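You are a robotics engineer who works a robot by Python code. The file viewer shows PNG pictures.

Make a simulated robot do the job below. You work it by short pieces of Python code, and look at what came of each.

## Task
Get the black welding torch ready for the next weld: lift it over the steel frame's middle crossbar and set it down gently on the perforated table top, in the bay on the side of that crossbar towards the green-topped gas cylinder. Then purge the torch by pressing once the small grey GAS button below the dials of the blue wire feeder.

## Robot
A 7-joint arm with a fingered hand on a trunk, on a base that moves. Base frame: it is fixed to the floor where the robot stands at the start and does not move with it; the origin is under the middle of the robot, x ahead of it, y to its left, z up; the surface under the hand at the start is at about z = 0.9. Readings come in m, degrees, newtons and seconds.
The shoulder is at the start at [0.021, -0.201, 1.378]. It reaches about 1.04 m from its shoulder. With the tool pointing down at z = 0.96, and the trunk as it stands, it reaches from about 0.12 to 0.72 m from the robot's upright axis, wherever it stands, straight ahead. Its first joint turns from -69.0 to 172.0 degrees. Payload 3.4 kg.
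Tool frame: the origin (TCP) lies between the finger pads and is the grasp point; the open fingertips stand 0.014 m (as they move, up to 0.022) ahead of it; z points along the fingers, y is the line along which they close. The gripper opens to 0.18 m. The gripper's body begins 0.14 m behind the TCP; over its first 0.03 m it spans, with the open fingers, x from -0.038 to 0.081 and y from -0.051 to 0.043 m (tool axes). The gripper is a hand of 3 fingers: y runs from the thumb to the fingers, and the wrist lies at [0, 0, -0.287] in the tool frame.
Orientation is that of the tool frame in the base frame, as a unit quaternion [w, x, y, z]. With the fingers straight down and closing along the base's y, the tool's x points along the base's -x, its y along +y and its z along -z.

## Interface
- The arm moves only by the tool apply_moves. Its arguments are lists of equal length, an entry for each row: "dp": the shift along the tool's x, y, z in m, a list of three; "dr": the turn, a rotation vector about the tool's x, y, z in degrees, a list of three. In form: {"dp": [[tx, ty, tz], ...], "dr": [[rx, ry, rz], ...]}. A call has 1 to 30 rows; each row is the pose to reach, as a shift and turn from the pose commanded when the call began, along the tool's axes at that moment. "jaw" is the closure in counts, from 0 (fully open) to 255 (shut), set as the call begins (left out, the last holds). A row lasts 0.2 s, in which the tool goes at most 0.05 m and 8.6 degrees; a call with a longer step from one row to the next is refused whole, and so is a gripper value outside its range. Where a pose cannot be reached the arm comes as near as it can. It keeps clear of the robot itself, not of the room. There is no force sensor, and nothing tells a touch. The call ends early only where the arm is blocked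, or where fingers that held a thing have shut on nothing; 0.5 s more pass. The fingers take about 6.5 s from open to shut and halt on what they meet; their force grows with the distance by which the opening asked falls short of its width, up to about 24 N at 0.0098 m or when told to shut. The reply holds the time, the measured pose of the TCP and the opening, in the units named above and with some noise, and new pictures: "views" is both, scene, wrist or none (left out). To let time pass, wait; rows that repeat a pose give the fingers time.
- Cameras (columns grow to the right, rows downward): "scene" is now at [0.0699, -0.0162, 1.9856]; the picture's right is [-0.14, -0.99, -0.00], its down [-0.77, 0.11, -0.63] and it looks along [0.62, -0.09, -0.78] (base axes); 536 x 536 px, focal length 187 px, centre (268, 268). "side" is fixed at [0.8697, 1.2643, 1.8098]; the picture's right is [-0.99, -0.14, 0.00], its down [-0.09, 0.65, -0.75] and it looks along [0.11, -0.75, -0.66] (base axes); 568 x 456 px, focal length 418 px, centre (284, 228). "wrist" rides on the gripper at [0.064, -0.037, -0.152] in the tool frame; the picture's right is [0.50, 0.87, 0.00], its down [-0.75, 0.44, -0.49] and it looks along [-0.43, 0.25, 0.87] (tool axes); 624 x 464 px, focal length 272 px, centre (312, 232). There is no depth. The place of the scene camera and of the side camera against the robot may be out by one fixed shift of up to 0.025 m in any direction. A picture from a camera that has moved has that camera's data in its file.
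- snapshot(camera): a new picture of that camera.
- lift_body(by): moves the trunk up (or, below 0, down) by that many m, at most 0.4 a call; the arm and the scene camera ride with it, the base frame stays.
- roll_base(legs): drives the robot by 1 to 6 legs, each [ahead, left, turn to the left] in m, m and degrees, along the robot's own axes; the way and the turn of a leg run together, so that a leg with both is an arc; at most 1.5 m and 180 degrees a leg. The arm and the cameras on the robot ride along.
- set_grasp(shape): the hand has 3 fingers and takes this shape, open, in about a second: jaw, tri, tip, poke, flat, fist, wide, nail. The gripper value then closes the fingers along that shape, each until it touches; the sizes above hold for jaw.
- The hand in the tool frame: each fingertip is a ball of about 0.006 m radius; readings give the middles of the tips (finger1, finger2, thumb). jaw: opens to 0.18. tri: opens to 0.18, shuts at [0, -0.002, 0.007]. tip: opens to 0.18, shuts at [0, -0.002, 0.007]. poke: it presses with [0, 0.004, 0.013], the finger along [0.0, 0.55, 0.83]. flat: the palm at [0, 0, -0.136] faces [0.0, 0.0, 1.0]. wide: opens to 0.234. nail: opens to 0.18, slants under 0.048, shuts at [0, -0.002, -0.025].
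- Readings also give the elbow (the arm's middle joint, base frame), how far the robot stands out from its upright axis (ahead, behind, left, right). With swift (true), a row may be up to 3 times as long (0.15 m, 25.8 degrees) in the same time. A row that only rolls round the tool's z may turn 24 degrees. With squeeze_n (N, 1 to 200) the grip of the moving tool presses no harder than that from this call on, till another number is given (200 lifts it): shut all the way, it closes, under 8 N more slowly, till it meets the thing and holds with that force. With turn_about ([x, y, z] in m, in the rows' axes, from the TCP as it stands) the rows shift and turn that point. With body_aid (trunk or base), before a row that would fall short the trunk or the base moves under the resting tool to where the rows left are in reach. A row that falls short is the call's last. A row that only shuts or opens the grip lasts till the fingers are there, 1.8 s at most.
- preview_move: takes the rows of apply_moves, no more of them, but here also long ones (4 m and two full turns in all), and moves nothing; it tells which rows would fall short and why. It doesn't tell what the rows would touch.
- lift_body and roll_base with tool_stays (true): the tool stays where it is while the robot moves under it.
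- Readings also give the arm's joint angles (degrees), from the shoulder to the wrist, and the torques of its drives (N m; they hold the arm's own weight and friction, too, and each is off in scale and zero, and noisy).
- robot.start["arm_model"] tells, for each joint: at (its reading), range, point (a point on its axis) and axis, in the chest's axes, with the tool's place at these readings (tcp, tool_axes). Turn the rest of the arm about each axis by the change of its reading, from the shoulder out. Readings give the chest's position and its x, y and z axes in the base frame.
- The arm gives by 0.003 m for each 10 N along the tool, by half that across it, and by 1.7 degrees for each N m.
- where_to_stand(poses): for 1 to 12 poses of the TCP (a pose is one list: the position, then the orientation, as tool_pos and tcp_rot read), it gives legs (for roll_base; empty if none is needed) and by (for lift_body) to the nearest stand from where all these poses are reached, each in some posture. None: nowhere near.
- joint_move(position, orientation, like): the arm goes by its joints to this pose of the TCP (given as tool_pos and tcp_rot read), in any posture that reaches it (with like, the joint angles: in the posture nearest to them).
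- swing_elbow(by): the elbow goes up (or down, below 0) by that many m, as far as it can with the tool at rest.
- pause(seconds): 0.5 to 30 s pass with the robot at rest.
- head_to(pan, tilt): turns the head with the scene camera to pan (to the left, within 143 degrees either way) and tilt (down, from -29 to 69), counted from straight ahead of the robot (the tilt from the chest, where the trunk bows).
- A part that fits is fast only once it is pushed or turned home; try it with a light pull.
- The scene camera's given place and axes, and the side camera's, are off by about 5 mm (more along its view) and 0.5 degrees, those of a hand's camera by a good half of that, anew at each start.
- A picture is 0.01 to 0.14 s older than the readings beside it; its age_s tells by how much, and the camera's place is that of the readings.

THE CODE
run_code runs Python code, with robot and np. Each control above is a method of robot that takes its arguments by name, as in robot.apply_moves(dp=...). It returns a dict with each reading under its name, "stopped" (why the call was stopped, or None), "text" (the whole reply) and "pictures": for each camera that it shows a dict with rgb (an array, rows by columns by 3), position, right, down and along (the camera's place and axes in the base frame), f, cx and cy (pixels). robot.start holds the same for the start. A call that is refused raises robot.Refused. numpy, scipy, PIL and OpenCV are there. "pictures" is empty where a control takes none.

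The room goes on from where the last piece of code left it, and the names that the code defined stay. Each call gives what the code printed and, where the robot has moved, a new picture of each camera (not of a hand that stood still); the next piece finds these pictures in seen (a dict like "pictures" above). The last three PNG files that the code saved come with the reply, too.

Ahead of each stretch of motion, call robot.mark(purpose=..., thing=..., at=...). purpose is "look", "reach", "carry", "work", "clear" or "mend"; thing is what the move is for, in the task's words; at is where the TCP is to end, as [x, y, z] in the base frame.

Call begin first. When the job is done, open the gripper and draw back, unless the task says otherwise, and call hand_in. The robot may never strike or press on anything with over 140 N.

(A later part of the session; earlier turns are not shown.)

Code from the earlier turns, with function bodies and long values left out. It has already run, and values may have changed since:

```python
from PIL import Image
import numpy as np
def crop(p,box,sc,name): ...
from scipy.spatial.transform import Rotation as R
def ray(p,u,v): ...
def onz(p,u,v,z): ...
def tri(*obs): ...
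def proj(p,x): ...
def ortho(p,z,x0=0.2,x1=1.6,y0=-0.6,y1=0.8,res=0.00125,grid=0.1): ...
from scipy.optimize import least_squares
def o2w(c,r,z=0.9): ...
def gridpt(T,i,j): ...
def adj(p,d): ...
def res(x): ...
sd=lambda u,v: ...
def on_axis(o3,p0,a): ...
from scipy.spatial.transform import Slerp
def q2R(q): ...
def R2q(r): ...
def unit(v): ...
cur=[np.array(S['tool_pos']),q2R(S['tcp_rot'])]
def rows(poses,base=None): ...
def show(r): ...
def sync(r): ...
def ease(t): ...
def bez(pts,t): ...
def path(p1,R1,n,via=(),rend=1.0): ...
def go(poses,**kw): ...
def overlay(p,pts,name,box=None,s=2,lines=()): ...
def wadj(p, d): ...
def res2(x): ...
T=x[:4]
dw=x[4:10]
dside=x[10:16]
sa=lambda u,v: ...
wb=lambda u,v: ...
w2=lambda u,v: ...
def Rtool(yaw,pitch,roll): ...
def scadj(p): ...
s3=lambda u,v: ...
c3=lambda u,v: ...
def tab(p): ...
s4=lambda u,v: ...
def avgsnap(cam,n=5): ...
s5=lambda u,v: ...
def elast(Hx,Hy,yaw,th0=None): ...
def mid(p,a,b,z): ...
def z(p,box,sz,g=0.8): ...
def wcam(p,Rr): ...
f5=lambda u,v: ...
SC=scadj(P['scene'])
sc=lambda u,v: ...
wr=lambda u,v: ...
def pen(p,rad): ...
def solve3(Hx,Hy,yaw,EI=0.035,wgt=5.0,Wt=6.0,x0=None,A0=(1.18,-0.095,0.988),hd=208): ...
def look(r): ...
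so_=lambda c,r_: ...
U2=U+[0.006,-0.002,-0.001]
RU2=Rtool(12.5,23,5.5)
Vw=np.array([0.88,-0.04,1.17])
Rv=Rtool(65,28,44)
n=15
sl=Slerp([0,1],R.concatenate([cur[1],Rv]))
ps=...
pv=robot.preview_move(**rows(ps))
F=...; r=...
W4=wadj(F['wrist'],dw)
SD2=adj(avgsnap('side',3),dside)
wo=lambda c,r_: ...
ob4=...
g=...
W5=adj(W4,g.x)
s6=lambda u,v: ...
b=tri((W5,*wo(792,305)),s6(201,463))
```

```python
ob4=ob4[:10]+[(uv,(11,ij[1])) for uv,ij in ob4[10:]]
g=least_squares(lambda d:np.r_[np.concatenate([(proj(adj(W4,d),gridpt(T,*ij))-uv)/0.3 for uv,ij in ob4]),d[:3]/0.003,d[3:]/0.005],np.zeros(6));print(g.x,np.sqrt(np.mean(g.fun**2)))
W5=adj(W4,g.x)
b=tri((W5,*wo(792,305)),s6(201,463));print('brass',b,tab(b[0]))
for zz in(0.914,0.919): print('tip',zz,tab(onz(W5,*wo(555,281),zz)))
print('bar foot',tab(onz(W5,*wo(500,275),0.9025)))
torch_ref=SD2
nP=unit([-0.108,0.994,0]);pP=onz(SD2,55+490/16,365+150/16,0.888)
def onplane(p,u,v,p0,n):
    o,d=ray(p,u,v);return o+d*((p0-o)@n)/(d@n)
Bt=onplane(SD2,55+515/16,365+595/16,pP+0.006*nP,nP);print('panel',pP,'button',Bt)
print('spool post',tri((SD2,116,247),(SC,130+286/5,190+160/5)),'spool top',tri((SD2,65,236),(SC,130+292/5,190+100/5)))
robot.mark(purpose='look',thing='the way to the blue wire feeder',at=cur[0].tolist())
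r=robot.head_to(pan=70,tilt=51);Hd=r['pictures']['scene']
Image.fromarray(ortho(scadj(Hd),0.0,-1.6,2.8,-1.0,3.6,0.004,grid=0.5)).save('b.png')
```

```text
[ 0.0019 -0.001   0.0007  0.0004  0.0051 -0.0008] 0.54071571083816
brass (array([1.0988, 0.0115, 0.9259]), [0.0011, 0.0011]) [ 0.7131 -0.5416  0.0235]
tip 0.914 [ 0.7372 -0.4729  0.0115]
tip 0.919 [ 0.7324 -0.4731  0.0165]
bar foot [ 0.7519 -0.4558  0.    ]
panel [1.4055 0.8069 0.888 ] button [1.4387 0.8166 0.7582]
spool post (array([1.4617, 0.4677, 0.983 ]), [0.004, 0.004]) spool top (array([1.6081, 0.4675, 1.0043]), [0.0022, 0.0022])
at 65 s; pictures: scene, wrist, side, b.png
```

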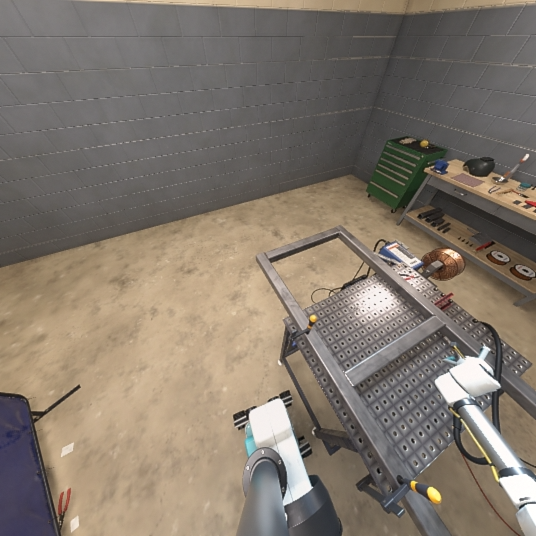

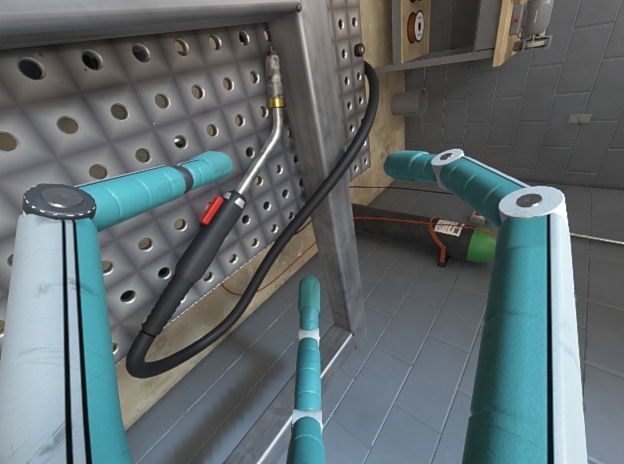

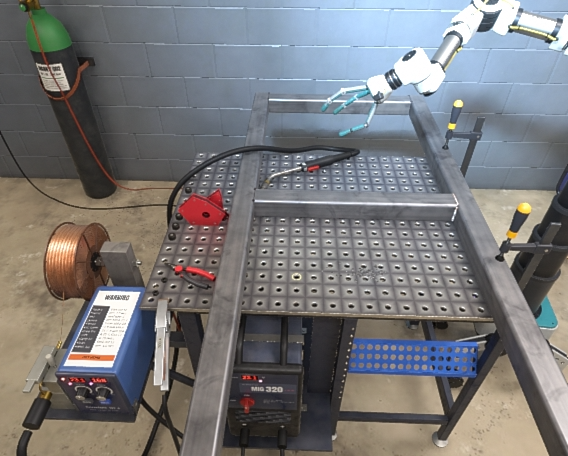

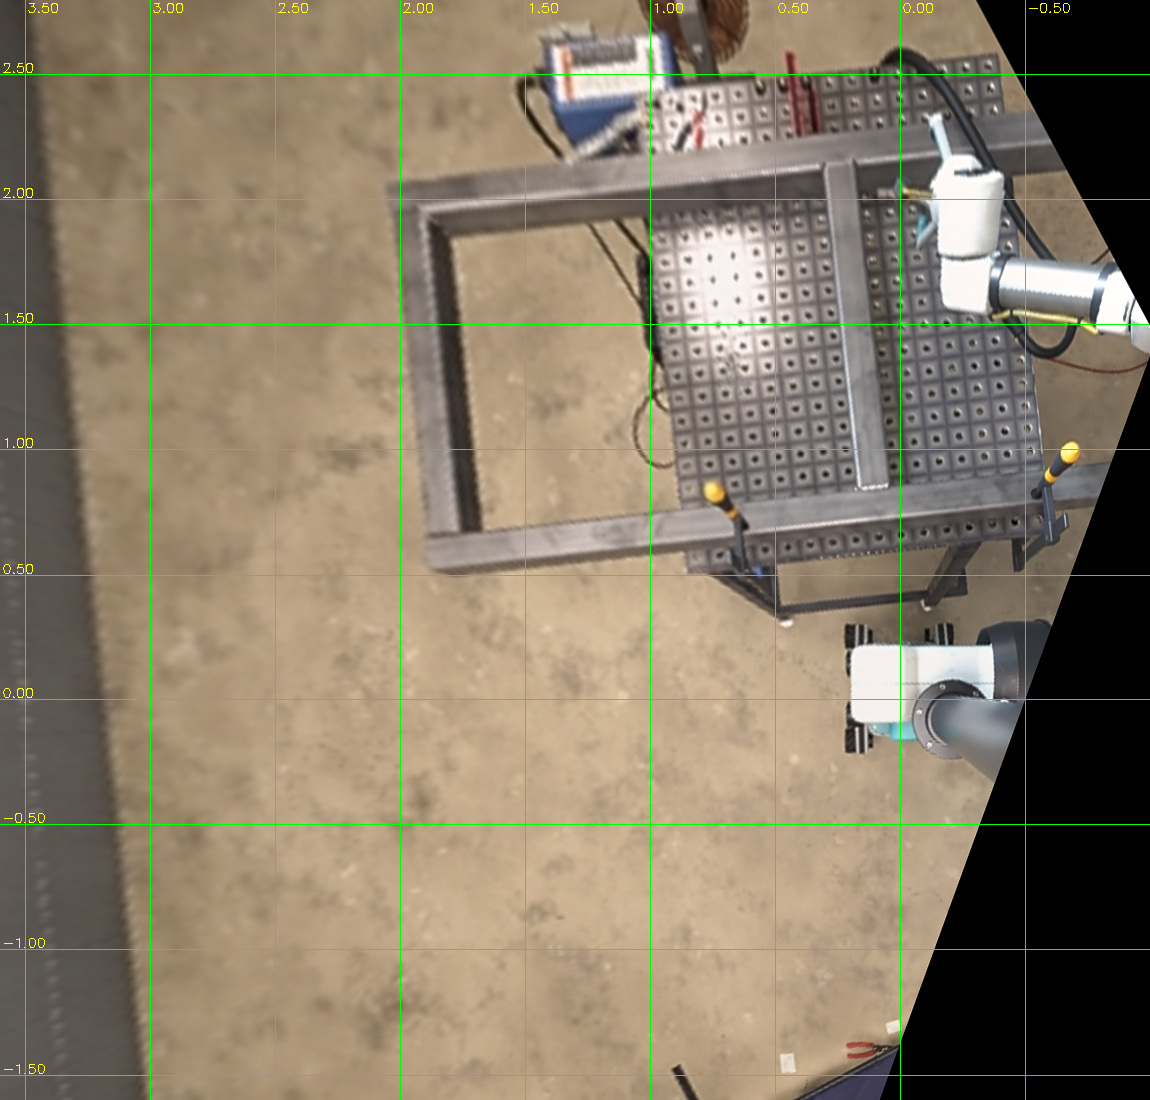

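```python
for dist in(0.72,0.78):
    for roll in(70,):
        tgt=np.array([0.042+dist,-0.15,0.758]);Rr=Rtool(90,0,roll)
        print(dist,roll,robot.preview_move(**rows([(tgt+[-0.16,0,0.02],Rr),(tgt+[0.01,0,0],Rr)]))['text'].split('\n')[0])
robot.mark(purpose='reach',thing='grey GAS button of the blue wire feeder',at=Bt.tolist())
r=robot.roll_base(legs=[[-0.16,0.12,0],[0,0.9,0],[0,0.78,-83.8]]);show(r);print(r['stands out']);sync(r)
```

```text
0.72 70 every row is in reach
0.78 70 every row is in reach
stopped None
t 74.7
tool_pos [0.4193, 0.7143, 1.1714]
tcp_rot [0.396, 0.872, -0.238, 0.163]
width 0.1027
fingertips [[0.0503, 0.0283, 0.0075], [-0.0505, 0.0287, 0.0076], [-0.0005, -0.0583, 0.0066]]
joint angles [102.6, 21.2, -119.7, 88.2, 45.5, -52.4, 129.7]
joint torques [34.49, -0.37, 12.22, -2.86, -0.35, 0.11, -0.01]
elbow [0.0976, 1.1349, 1.4414]
robot x, y, heading [0.367, 1.5528, -83.8]
chest position [0.3645, 1.5477, 1.3775]
[0.887, 0.277, 0.271, 0.401]
at 75 s; pictures: scene, wrist, side
```

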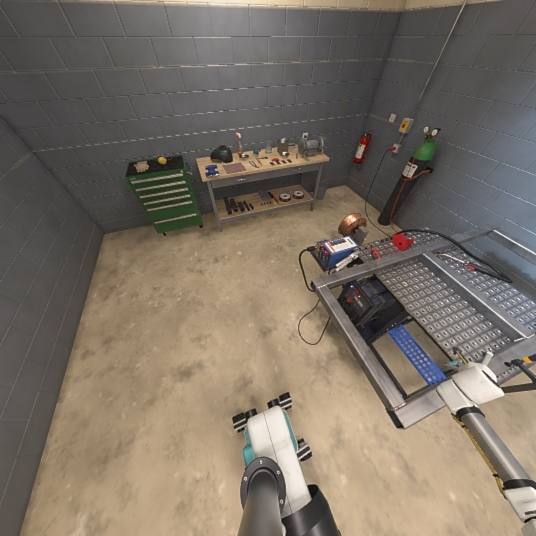

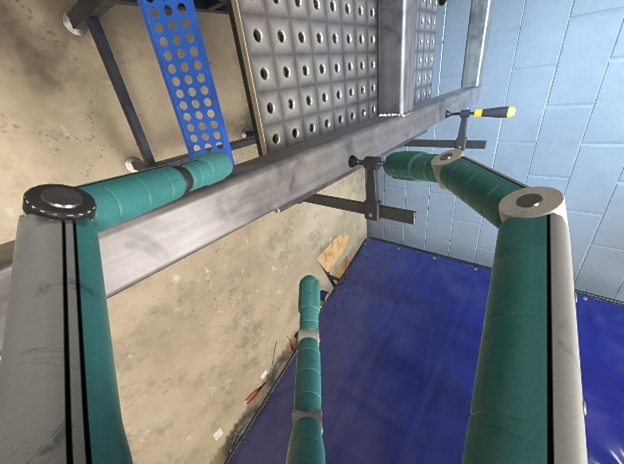

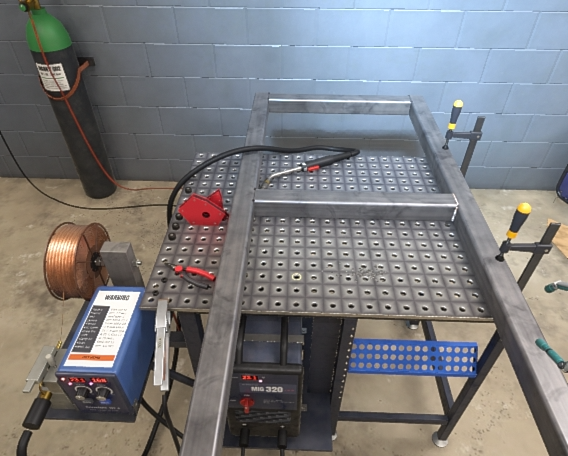

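```python
lf=np.array([nP[1],-nP[0],0]);st=Bt+0.78*nP+0.15*lf
rx,ry,rh=r['robot x, y, heading'];h=np.radians(rh);d=st[:2]-[rx,ry]
leg=[float(d@[np.cos(h),np.sin(h)]),float(d@[-np.sin(h),np.cos(h)]),0];print(leg)
robot.mark(purpose='reach',thing='grey GAS button of the blue wire feeder',at=Bt.tolist())
r=robot.roll_base(legs=[leg]);show(r)
r=robot.head_to(pan=-10,tilt=51)
r=robot.set_grasp(shape='poke');print(r['text']);sync(r)
```

```text
[0.06765010250152692, 1.13590900173142, 0]
stopped None
t 81.1
tool_pos [1.5592, 0.7651, 1.1713]
tcp_rot [0.396, 0.871, -0.242, 0.162]
width 0.1027
fingertips [[0.0503, 0.0283, 0.0075], [-0.0505, 0.0287, 0.0076], [-0.0005, -0.0583, 0.0066]]
joint angles [102.6, 21.0, -119.6, 88.2, 45.5, -52.6, 129.7]
joint torques [34.26, -0.03, 12.01, -3.22, -0.41, -0.01, 0.0]
elbow [1.2417, 1.1908, 1.4424]
robot x, y, heading [1.5147, 1.5972, -84.7]
chest position [1.5123, 1.5972, 1.3783]
t: 84.6
tool_pos: [1.5591, 0.765, 1.1713]
tcp_rot: [0.397, 0.871, -0.243, 0.161]
width: 0.0
shape: poke
fingertips: [[0.0117, 0.0065, -0.0436], [-0.0123, 0.0077, -0.0388], [0.0, 0.0032, 0.0087]]
joint angles: [102.6, 21.0, -119.6, 88.2, 45.5, -52.6, 129.7]
joint torques: [34.07, 0.73, 11.97, -3.38, -0.46, 0.15, -0.07]
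elbow: [1.2417, 1.1908, 1.4424]
trunk travel left (down, up): [-0.484, 0.058]
robot x, y, heading: [1.5146, 1.5972, -84.7]
stands out: [0.854, 0.28, 0.27, 0.4]
chest position: [1.5121, 1.5972, 1.3783]
chest axes: [[0.0975, -0.9952, -0.0054], [0.9952, 0.0975, 0.0029], [-0.0024, -0.0057, 1.0]]
head pan, tilt: [-10.0, 51.0]
at 85 s; pictures: scene, wrist, side
```

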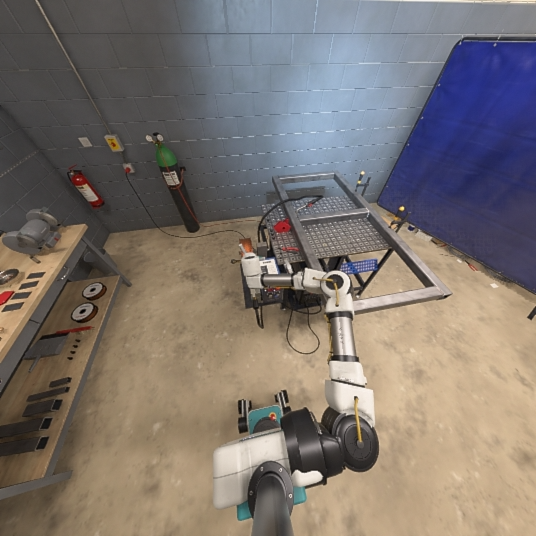

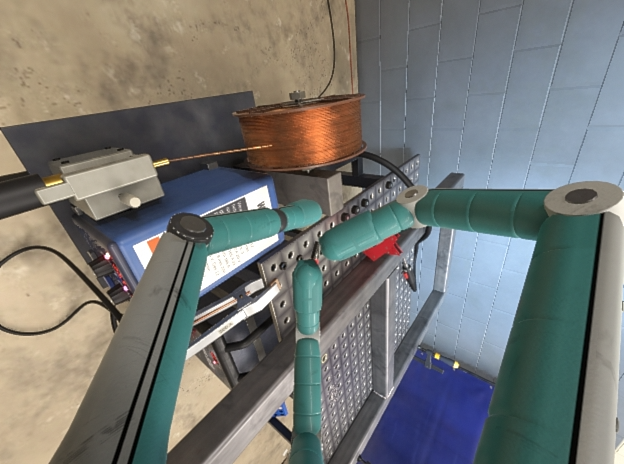

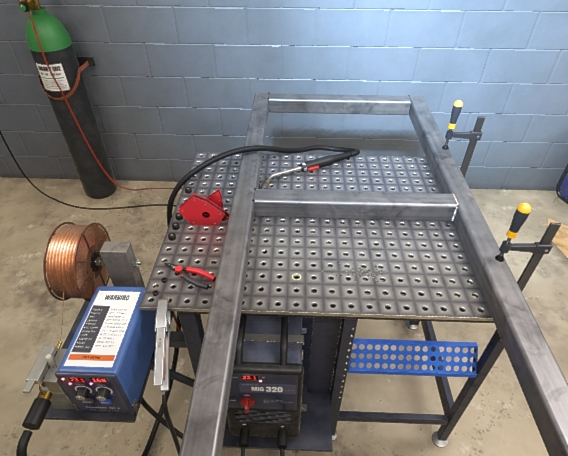

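```python
K=seen;WK=wadj(K['wrist'],dw);SK=scadj(K['scene']);SD2=adj(K['side'],dside)
def pl(p): d=np.asarray(p)-Bt;return np.array([d@lf,d@nP,d[2]])
b=tri((WK,52,180),(SD2,46,395));print('plug brass',b,pl(b[0]))
b=tri((WK,160,162.5),(SD2,58.8,344.5));print('inlet',b,pl(b[0]))
b=tri((WK,135,203),(SD2,48.8,356.8));print('knob',b,pl(b[0]))
b=tri((WK,132.5,245),(SD2,63.6,365.8));print('label corner',b,pl(b[0]))
b=tri((WK,107.5,256),(SD2,63,379));print('led',b,pl(b[0]))
crop(K['wrist'],(0,140,200,340),5,'a.png');crop(K['scene'],(225,240,325,360),9,'b.png')
```

```text
plug brass (array([1.5509, 0.8244, 0.7671]), [0.0074, 0.0074]) [ 0.1124 -0.0044  0.009 ]
inlet (array([1.5589, 0.7055, 0.8214]), [0.003, 0.003]) [ 0.1075 -0.1234  0.0632]
knob (array([1.523 , 0.7738, 0.8814]), [0.0016, 0.0016]) [ 0.0792 -0.0516  0.1233]
label corner (array([1.4714, 0.7935, 0.8849]), [0.0017, 0.0017]) [ 0.0301 -0.0265  0.1268]
led (array([1.4633, 0.8203, 0.8715]), [0.0023, 0.0023]) [0.0248 0.0011 0.1134]
at 85 s; pictures: a.png, b.png
```

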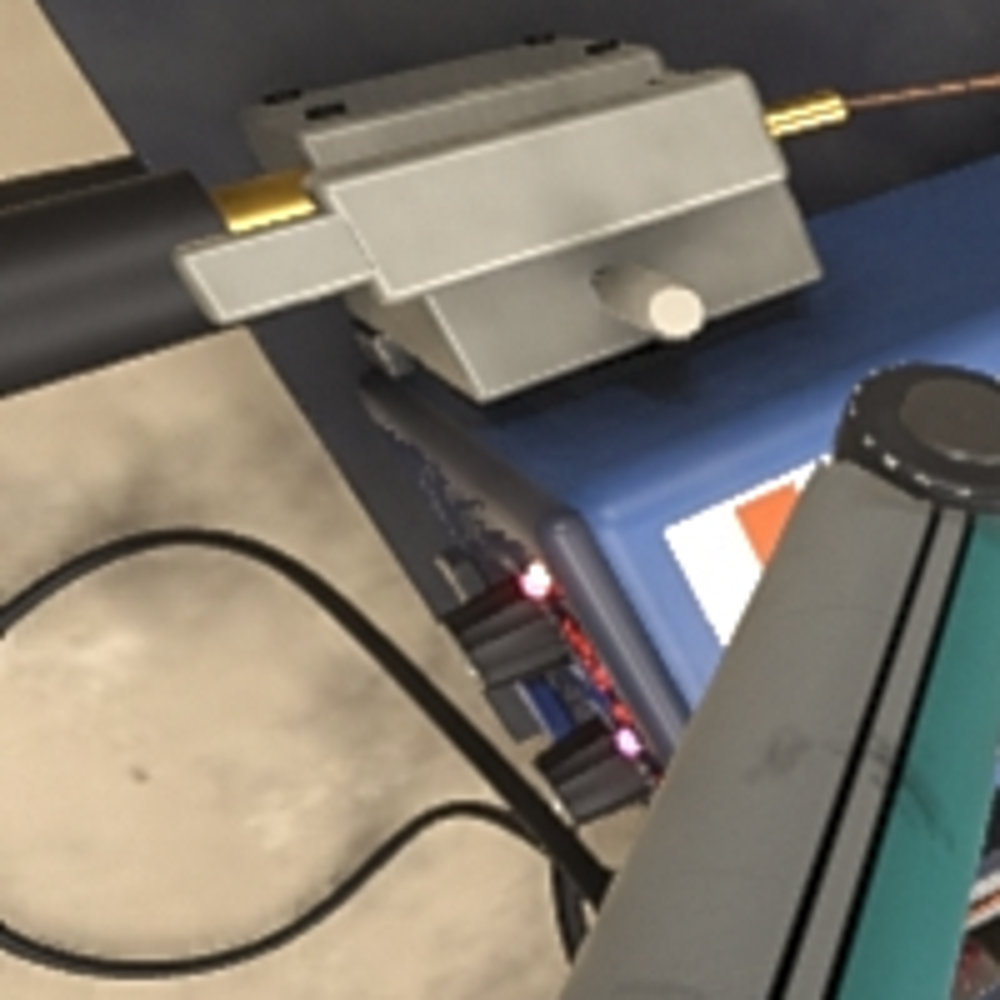

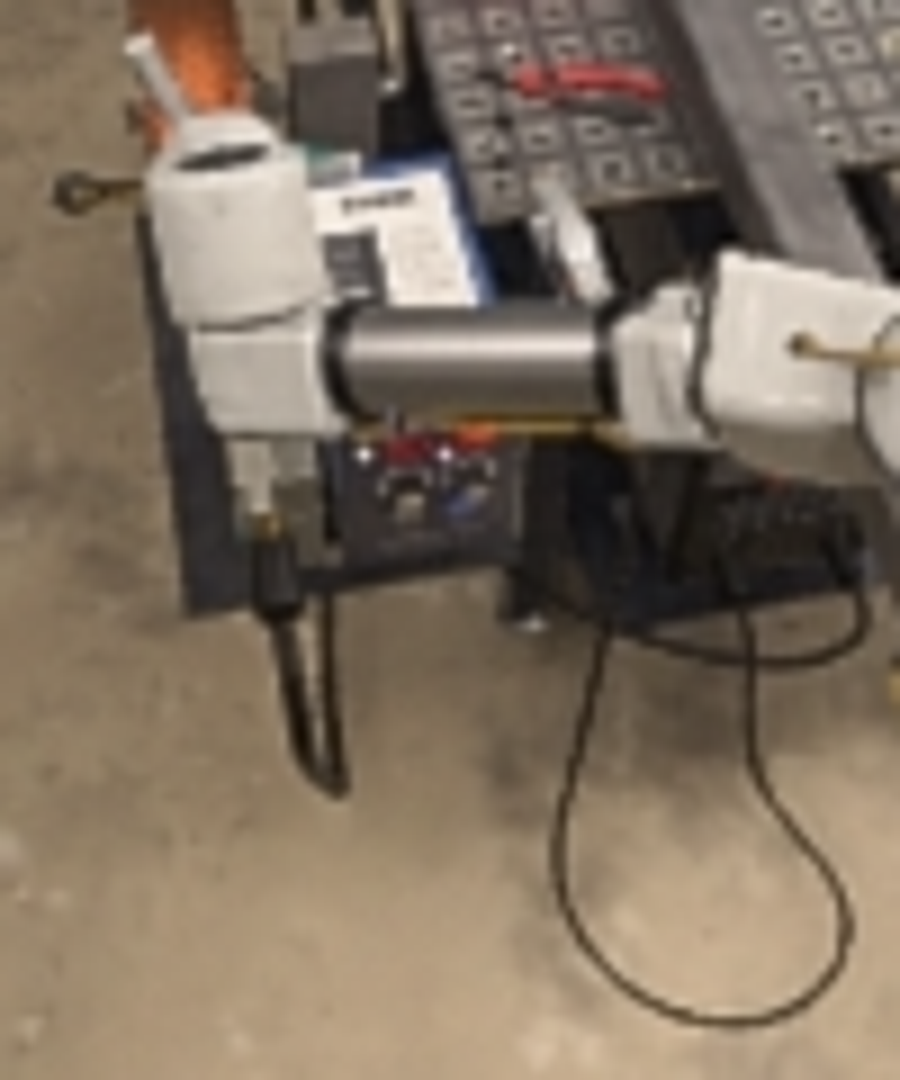

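```python
Rb=Rtool(18,0,71);tipT=np.array([0,0.0032,0.0087])
def tcp_for(pt): return pt-Rb.apply(tipT)
pre2=tcp_for(Bt+0.085*nP+[0,0,0.003])
ps=path(pre2,Rb,22,via=[np.array([1.47,0.95,1.10]),np.array([1.42,0.99,0.80])],rend=0.8)
print(np.array([pl(p) for p,_ in ps[::2]]).round(3))
pv=robot.preview_move(**rows(ps+[(tcp_for(Bt-0.01*nP),Rb)]));print(pv['text'])
if 'every row' in pv['text']:
    robot.mark(purpose='reach',thing='grey GAS button of the blue wire feeder',at=pre2.tolist())
    r=go(ps,views='both');show(r)
    Q1=r['pictures'];Q1['side']=robot.snapshot(camera='side')['pictures']['side'];r1=r
    crop(Q1['wrist'],(200,100,460,340),4.5,'a.png');crop(Q1['side'],(20,340,160,456),8,'b.png')
```

```text
[[ 0.113 -0.061  0.412]
 [ 0.104 -0.036  0.401]
 [ 0.088  0.004  0.374]
 [ 0.069  0.049  0.329]
 [ 0.049  0.089  0.267]
 [ 0.031  0.118  0.196]
 [ 0.017  0.131  0.126]
 [ 0.007  0.13   0.069]
 [ 0.001  0.119  0.031]
 [-0.001  0.105  0.011]
 [-0.002  0.096  0.004]]
every row is in reach
fingertips at the last pose, as now bent (base frame): [[1.436, 0.856, 0.78], [1.414, 0.845, 0.778], [1.439, 0.807, 0.759]]
stopped None
t 89.5
tool_pos [1.426, 0.9092, 0.7595]
tcp_rot [0.575, 0.803, 0.13, 0.092]
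width 0.0
fingertips [[0.0129, 0.0085, -0.0458], [-0.0139, 0.0072, -0.0461], [0.0002, -0.0001, 0.0074]]
joint angles [48.3, 31.3, -116.8, 57.7, -61.0, -45.6, 156.9]
joint torques [23.98, 3.88, 7.58, 1.92, 0.47, -0.43, -0.07]
elbow [1.1664, 1.3019, 1.1372]
robot x, y, heading [1.5146, 1.5972, -84.7]
chest position [1.5104, 1.5984, 1.3785]
at 89 s; pictures: scene, wrist, side, a.png, b.png
```

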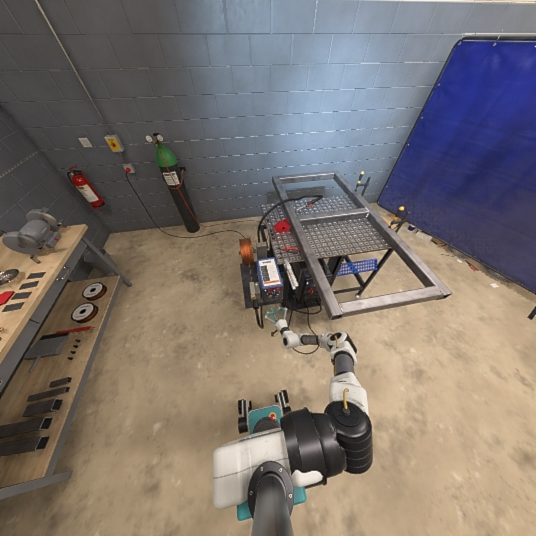

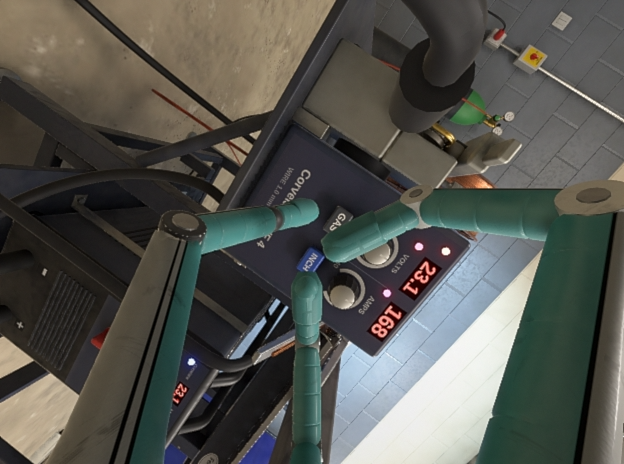

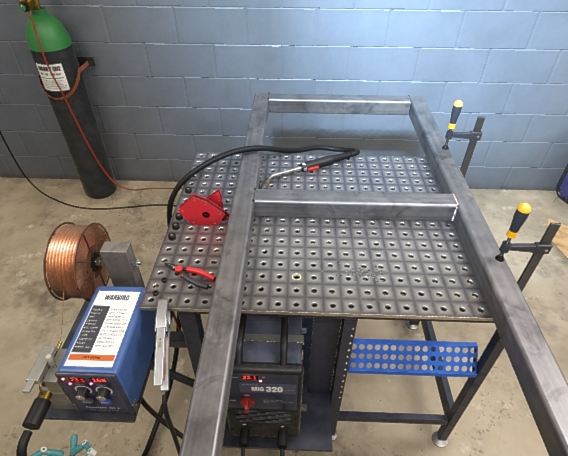

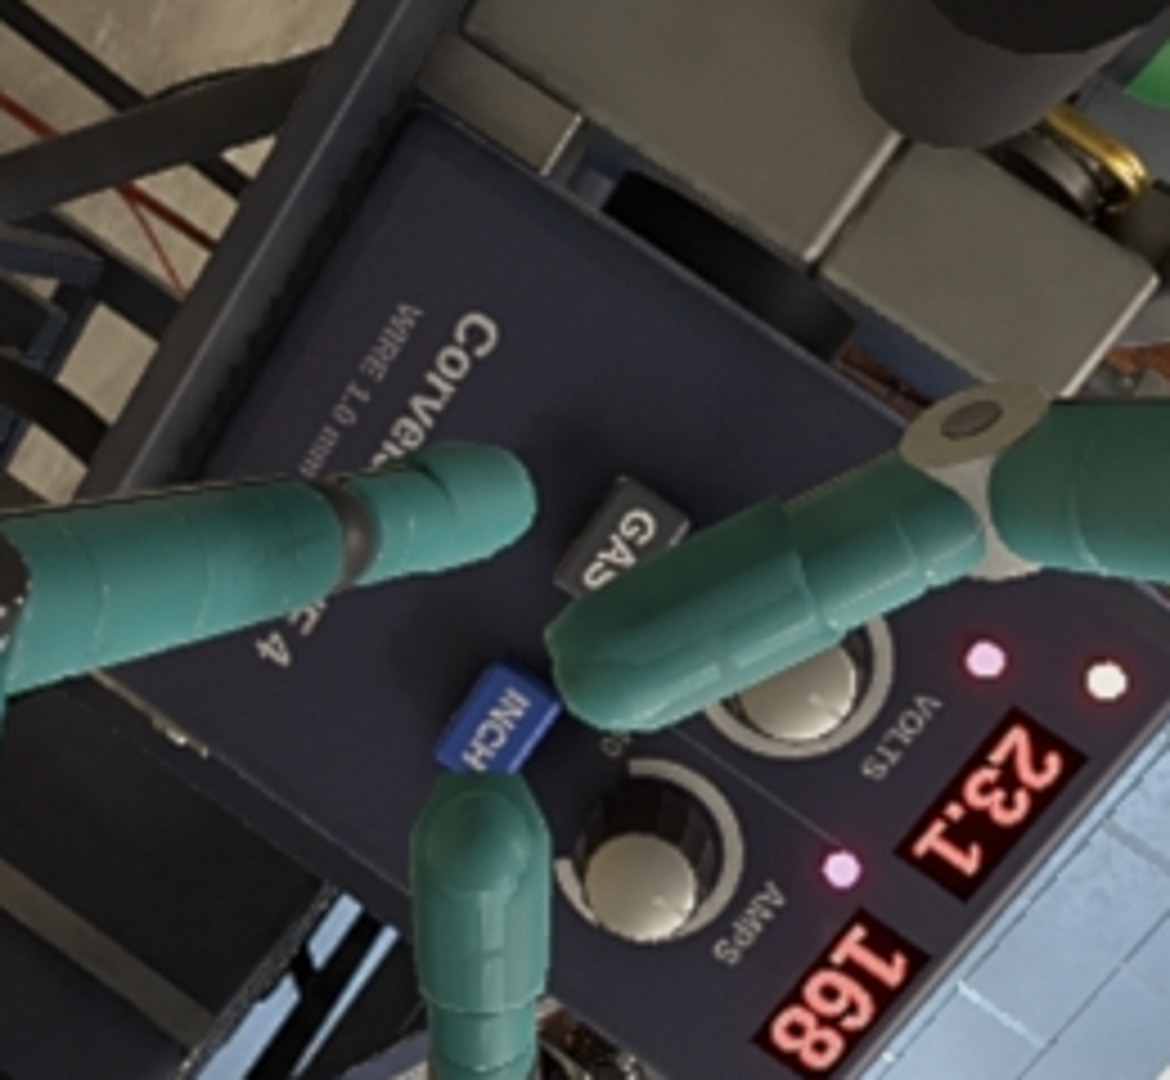

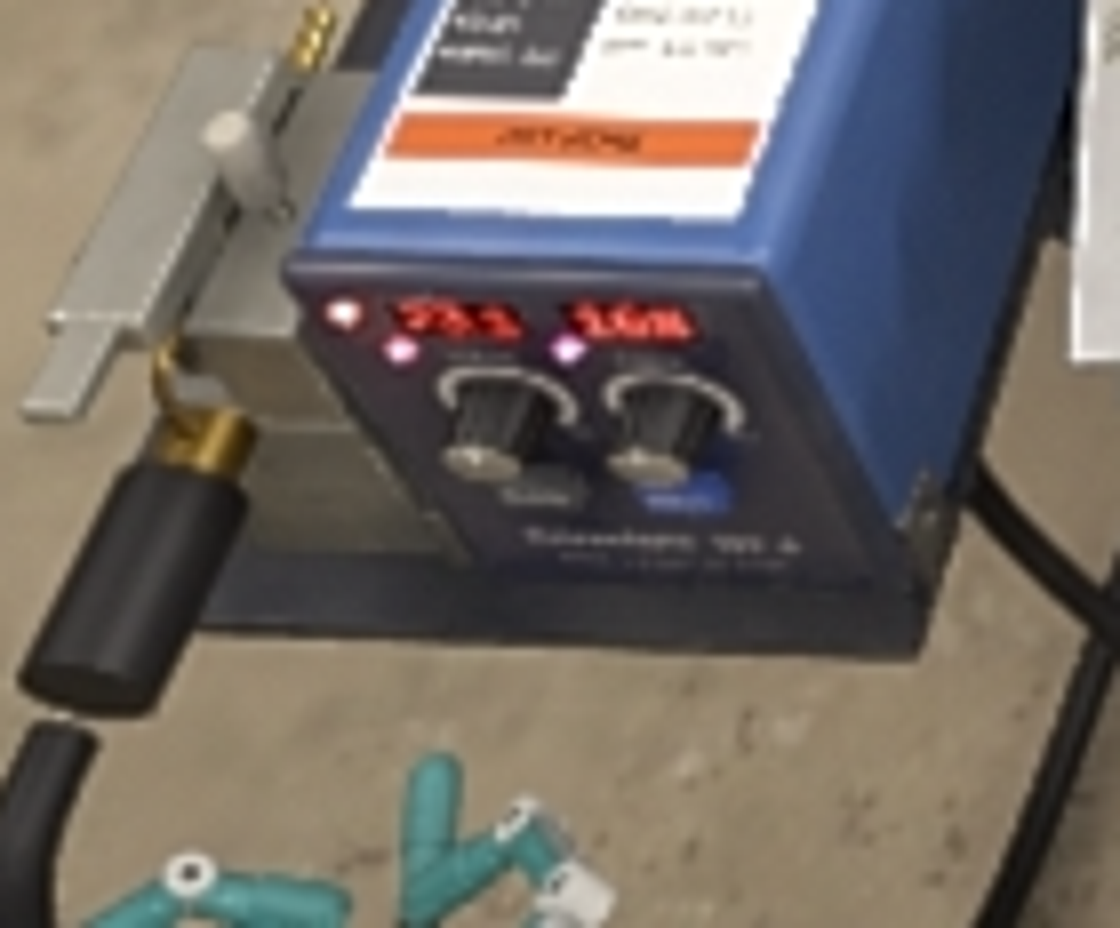

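```python
WQ=wadj(Q1['wrist'],dw);SD2=adj(Q1['side'],dside)
wq=lambda u,v:(WQ,200+u/4.5,100+v/4.5);sq=lambda u,v:(SD2,20+u/8,340+v/8);wk=lambda u,v:(WK,u/5,140+v/5)
for nm,a,b in[('gas',(617,549),(536,497)),('inch',(497,728),(678,502)),('led',(1106,681),(343,312)),('led2',(985,660),(401,349)),('led3',(841,870),(568,349)),('dial amps',(640,887),(647,467)),('thumb',(497,495),(436,778))]:
    p_,e=tri(wq(*a),sq(*b));print(nm,p_,pl(p_),e)
for nm,a,b in[('led',(1106,681),(537,580)),('led3',(841,870),(627,741))]:
    p_,e=tri(wq(*a),wk(*b));print('ww',nm,pl(p_),e)
th=np.array(r1['tool_pos'])+q2R(r1['tcp_rot']).apply(r1['fingertips'][2]);print('thumb kin',pl(th),(proj(WQ,th)-[200,100])*4.5,(proj(SD2,th)-[20,340])*8)
```

```text
gas [1.4296 0.8242 0.777 ] [-0.0082  0.0086  0.0188] [0.0004, 0.0004]
inch [1.3836 0.8199 0.7779] [-0.0545  0.0093  0.0198] [0.0002, 0.0002]
led [1.4632 0.8188 0.8733] [ 0.0246 -0.0004  0.1151] [0.0009, 0.0009]
led2 [1.453  0.8176 0.8518] [ 0.0144 -0.0006  0.0936] [0.001, 0.001]
led3 [1.3998 0.8124 0.856 ] [-0.0392 -0.      0.0978] [0.0004, 0.0004]
dial amps [1.3761 0.8291 0.8209] [-0.0609  0.0192  0.0628] [0.0003, 0.0003]
thumb [1.4284 0.9027 0.7579] [-0.001   0.0867 -0.0002] [0.0015, 0.0015]
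ww led [0.0259 0.0034 0.114 ] [0.0004, 0.0004]
ww led3 [-0.037   0.0031  0.0965] [0.001, 0.001]
thumb kin [-0.001   0.0867 -0.0011] [482.5257 496.049 ] [432.419  776.8607]
at 89 s; pictures: none, as the robot has not moved
```

```python
GB=Bt-0.008*lf+0.010*nP+[0,0,0.0182]
tipT=np.array(r1['fingertips'][2])
near=tcp_for(GB+0.018*nP)
robot.mark(purpose='reach',thing='grey GAS button of the blue wire feeder',at=near.tolist())
r=go(path(near,Rb,8,via=[near+0.025*nP]),views='both');show(r)
def look2(r):
    X=r['pictures'];X['side']=robot.snapshot(camera='side')['pictures']['side']
    th=np.array(r['tool_pos'])+q2R(r['tcp_rot']).apply(r['fingertips'][2]);print('thumb rel button',pl(th)-pl(GB))
    overlay(wadj(X['wrist'],dw),[GB,th],'a.png',box=(250,150,390,290),s=8);overlay(adj(X['side'],dside),[],'b.png',box=(20,350,150,456),s=9);return X
Q2=look2(r);r2=r
```

```text
stopped None
t 91.4
tool_pos [1.426, 0.849, 0.7798]
tcp_rot [0.575, 0.803, 0.13, 0.092]
width 0.0
fingertips [[0.0129, 0.0085, -0.0458], [-0.0139, 0.0072, -0.0461], [0.0002, -0.0001, 0.0074]]
joint angles [52.1, 27.9, -117.1, 48.9, -63.4, -38.8, 163.7]
joint torques [26.87, 3.3, 7.28, 0.25, 0.5, -0.39, -0.09]
elbow [1.188, 1.2815, 1.1508]
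robot x, y, heading [1.5146, 1.5972, -84.7]
chest position [1.5107, 1.5996, 1.3786]
thumb rel button [0.0005 0.0168 0.001 ]
at 91 s; pictures: scene, wrist, side, a.png, b.png
```

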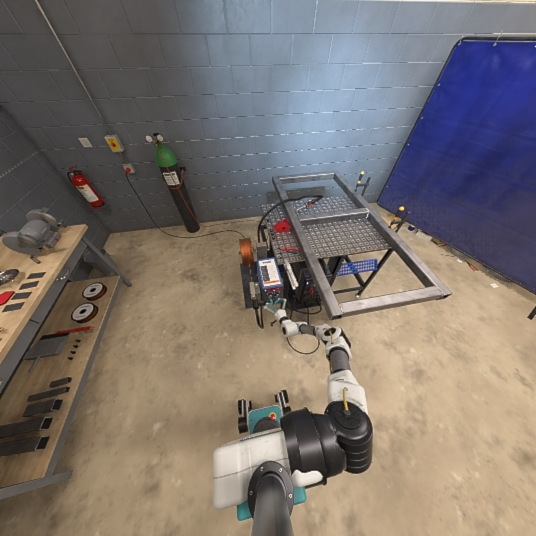

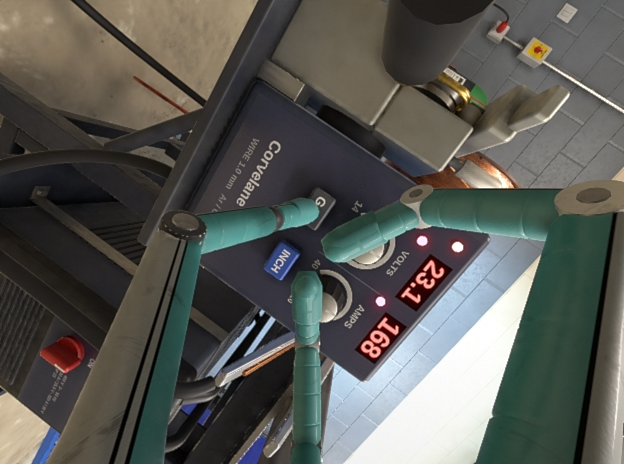

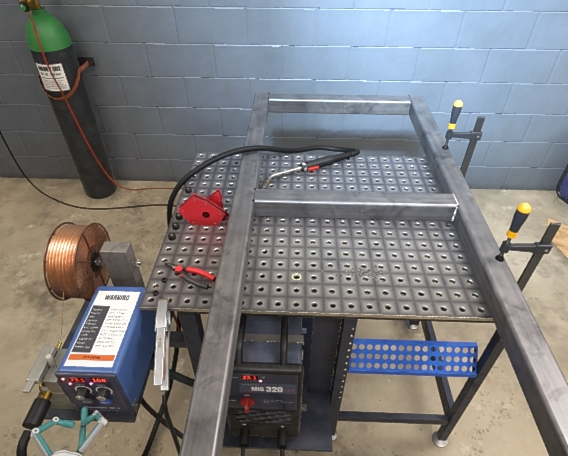

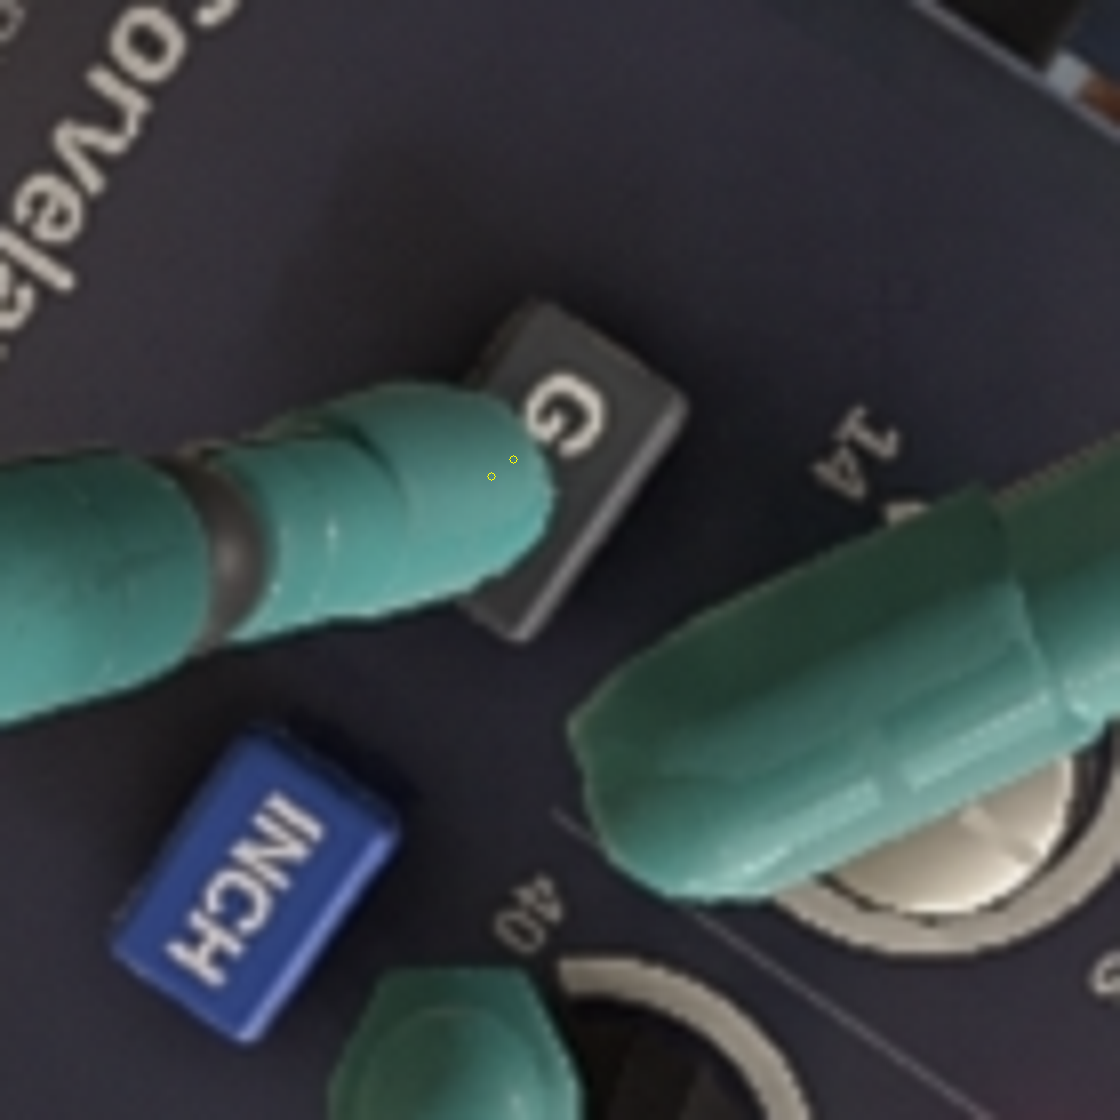

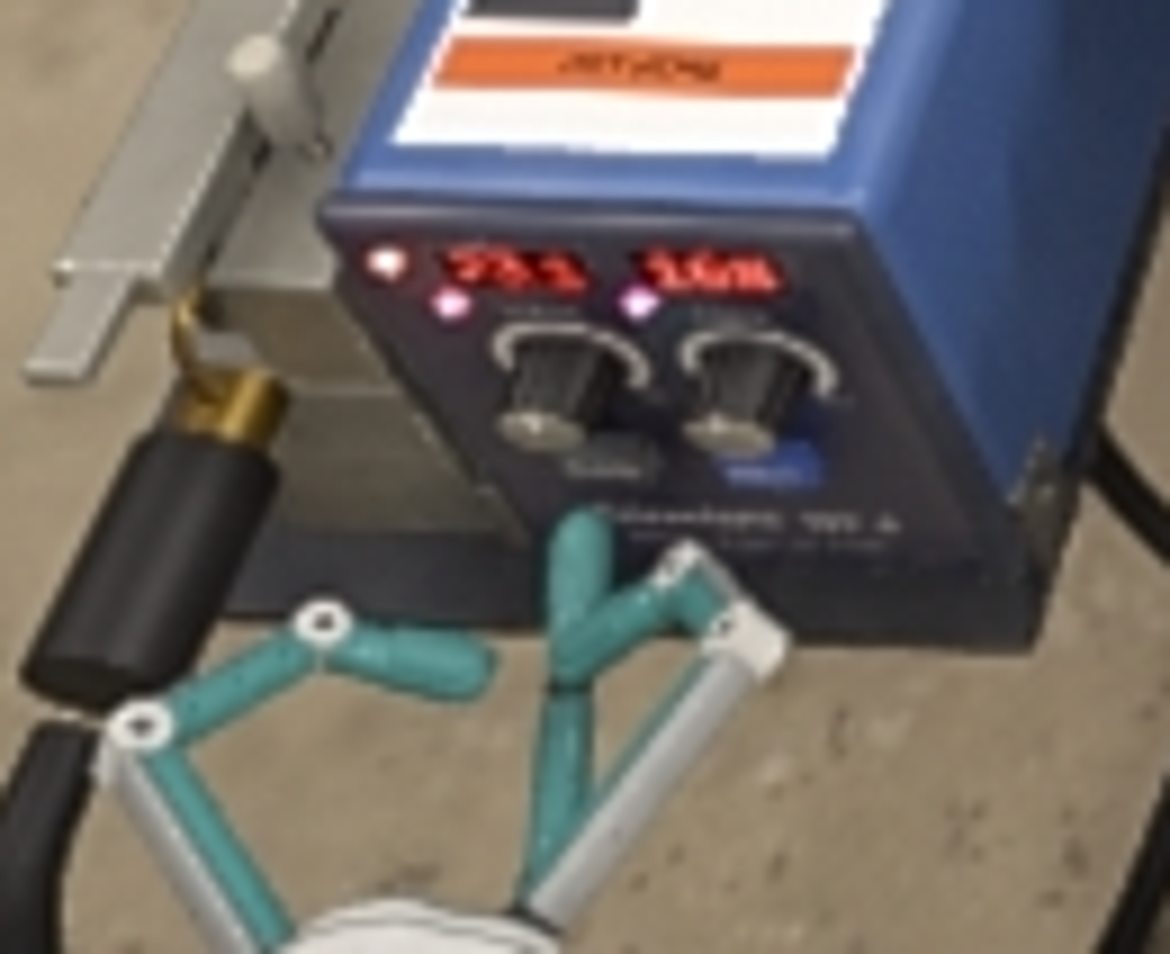

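```python
prs=tcp_for(GB-0.002*nP)
robot.mark(purpose='work',thing='grey GAS button of the blue wire feeder',at=prs.tolist())
r=go(path(prs,Rb,7),views='both');show(r)
Q3=look2(r);r3=r
Image.fromarray(np.hstack([z(X['wrist'],(255,170,355,290),(700,840),0.6) for X in(Q2,Q3)])).save('c.png')
```

```text
stopped None
t 93.3
tool_pos [1.4262, 0.8362, 0.7771]
tcp_rot [0.572, 0.804, 0.13, 0.091]
width 0.0
fingertips [[0.0129, 0.0085, -0.0458], [-0.0139, 0.0072, -0.0461], [0.0, 0.0022, 0.0075]]
joint angles [52.4, 25.7, -117.3, 44.1, -65.4, -36.4, 167.5]
joint torques [36.18, 2.9, 10.47, -3.34, 1.28, -1.27, -0.12]
elbow [1.2043, 1.274, 1.1476]
robot x, y, heading [1.5146, 1.5973, -84.7]
chest position [1.5105, 1.6001, 1.3779]
thumb rel button [-0.0007  0.0032  0.0004]
at 94 s; pictures: scene, wrist, side, a.png, b.png, c.png
```

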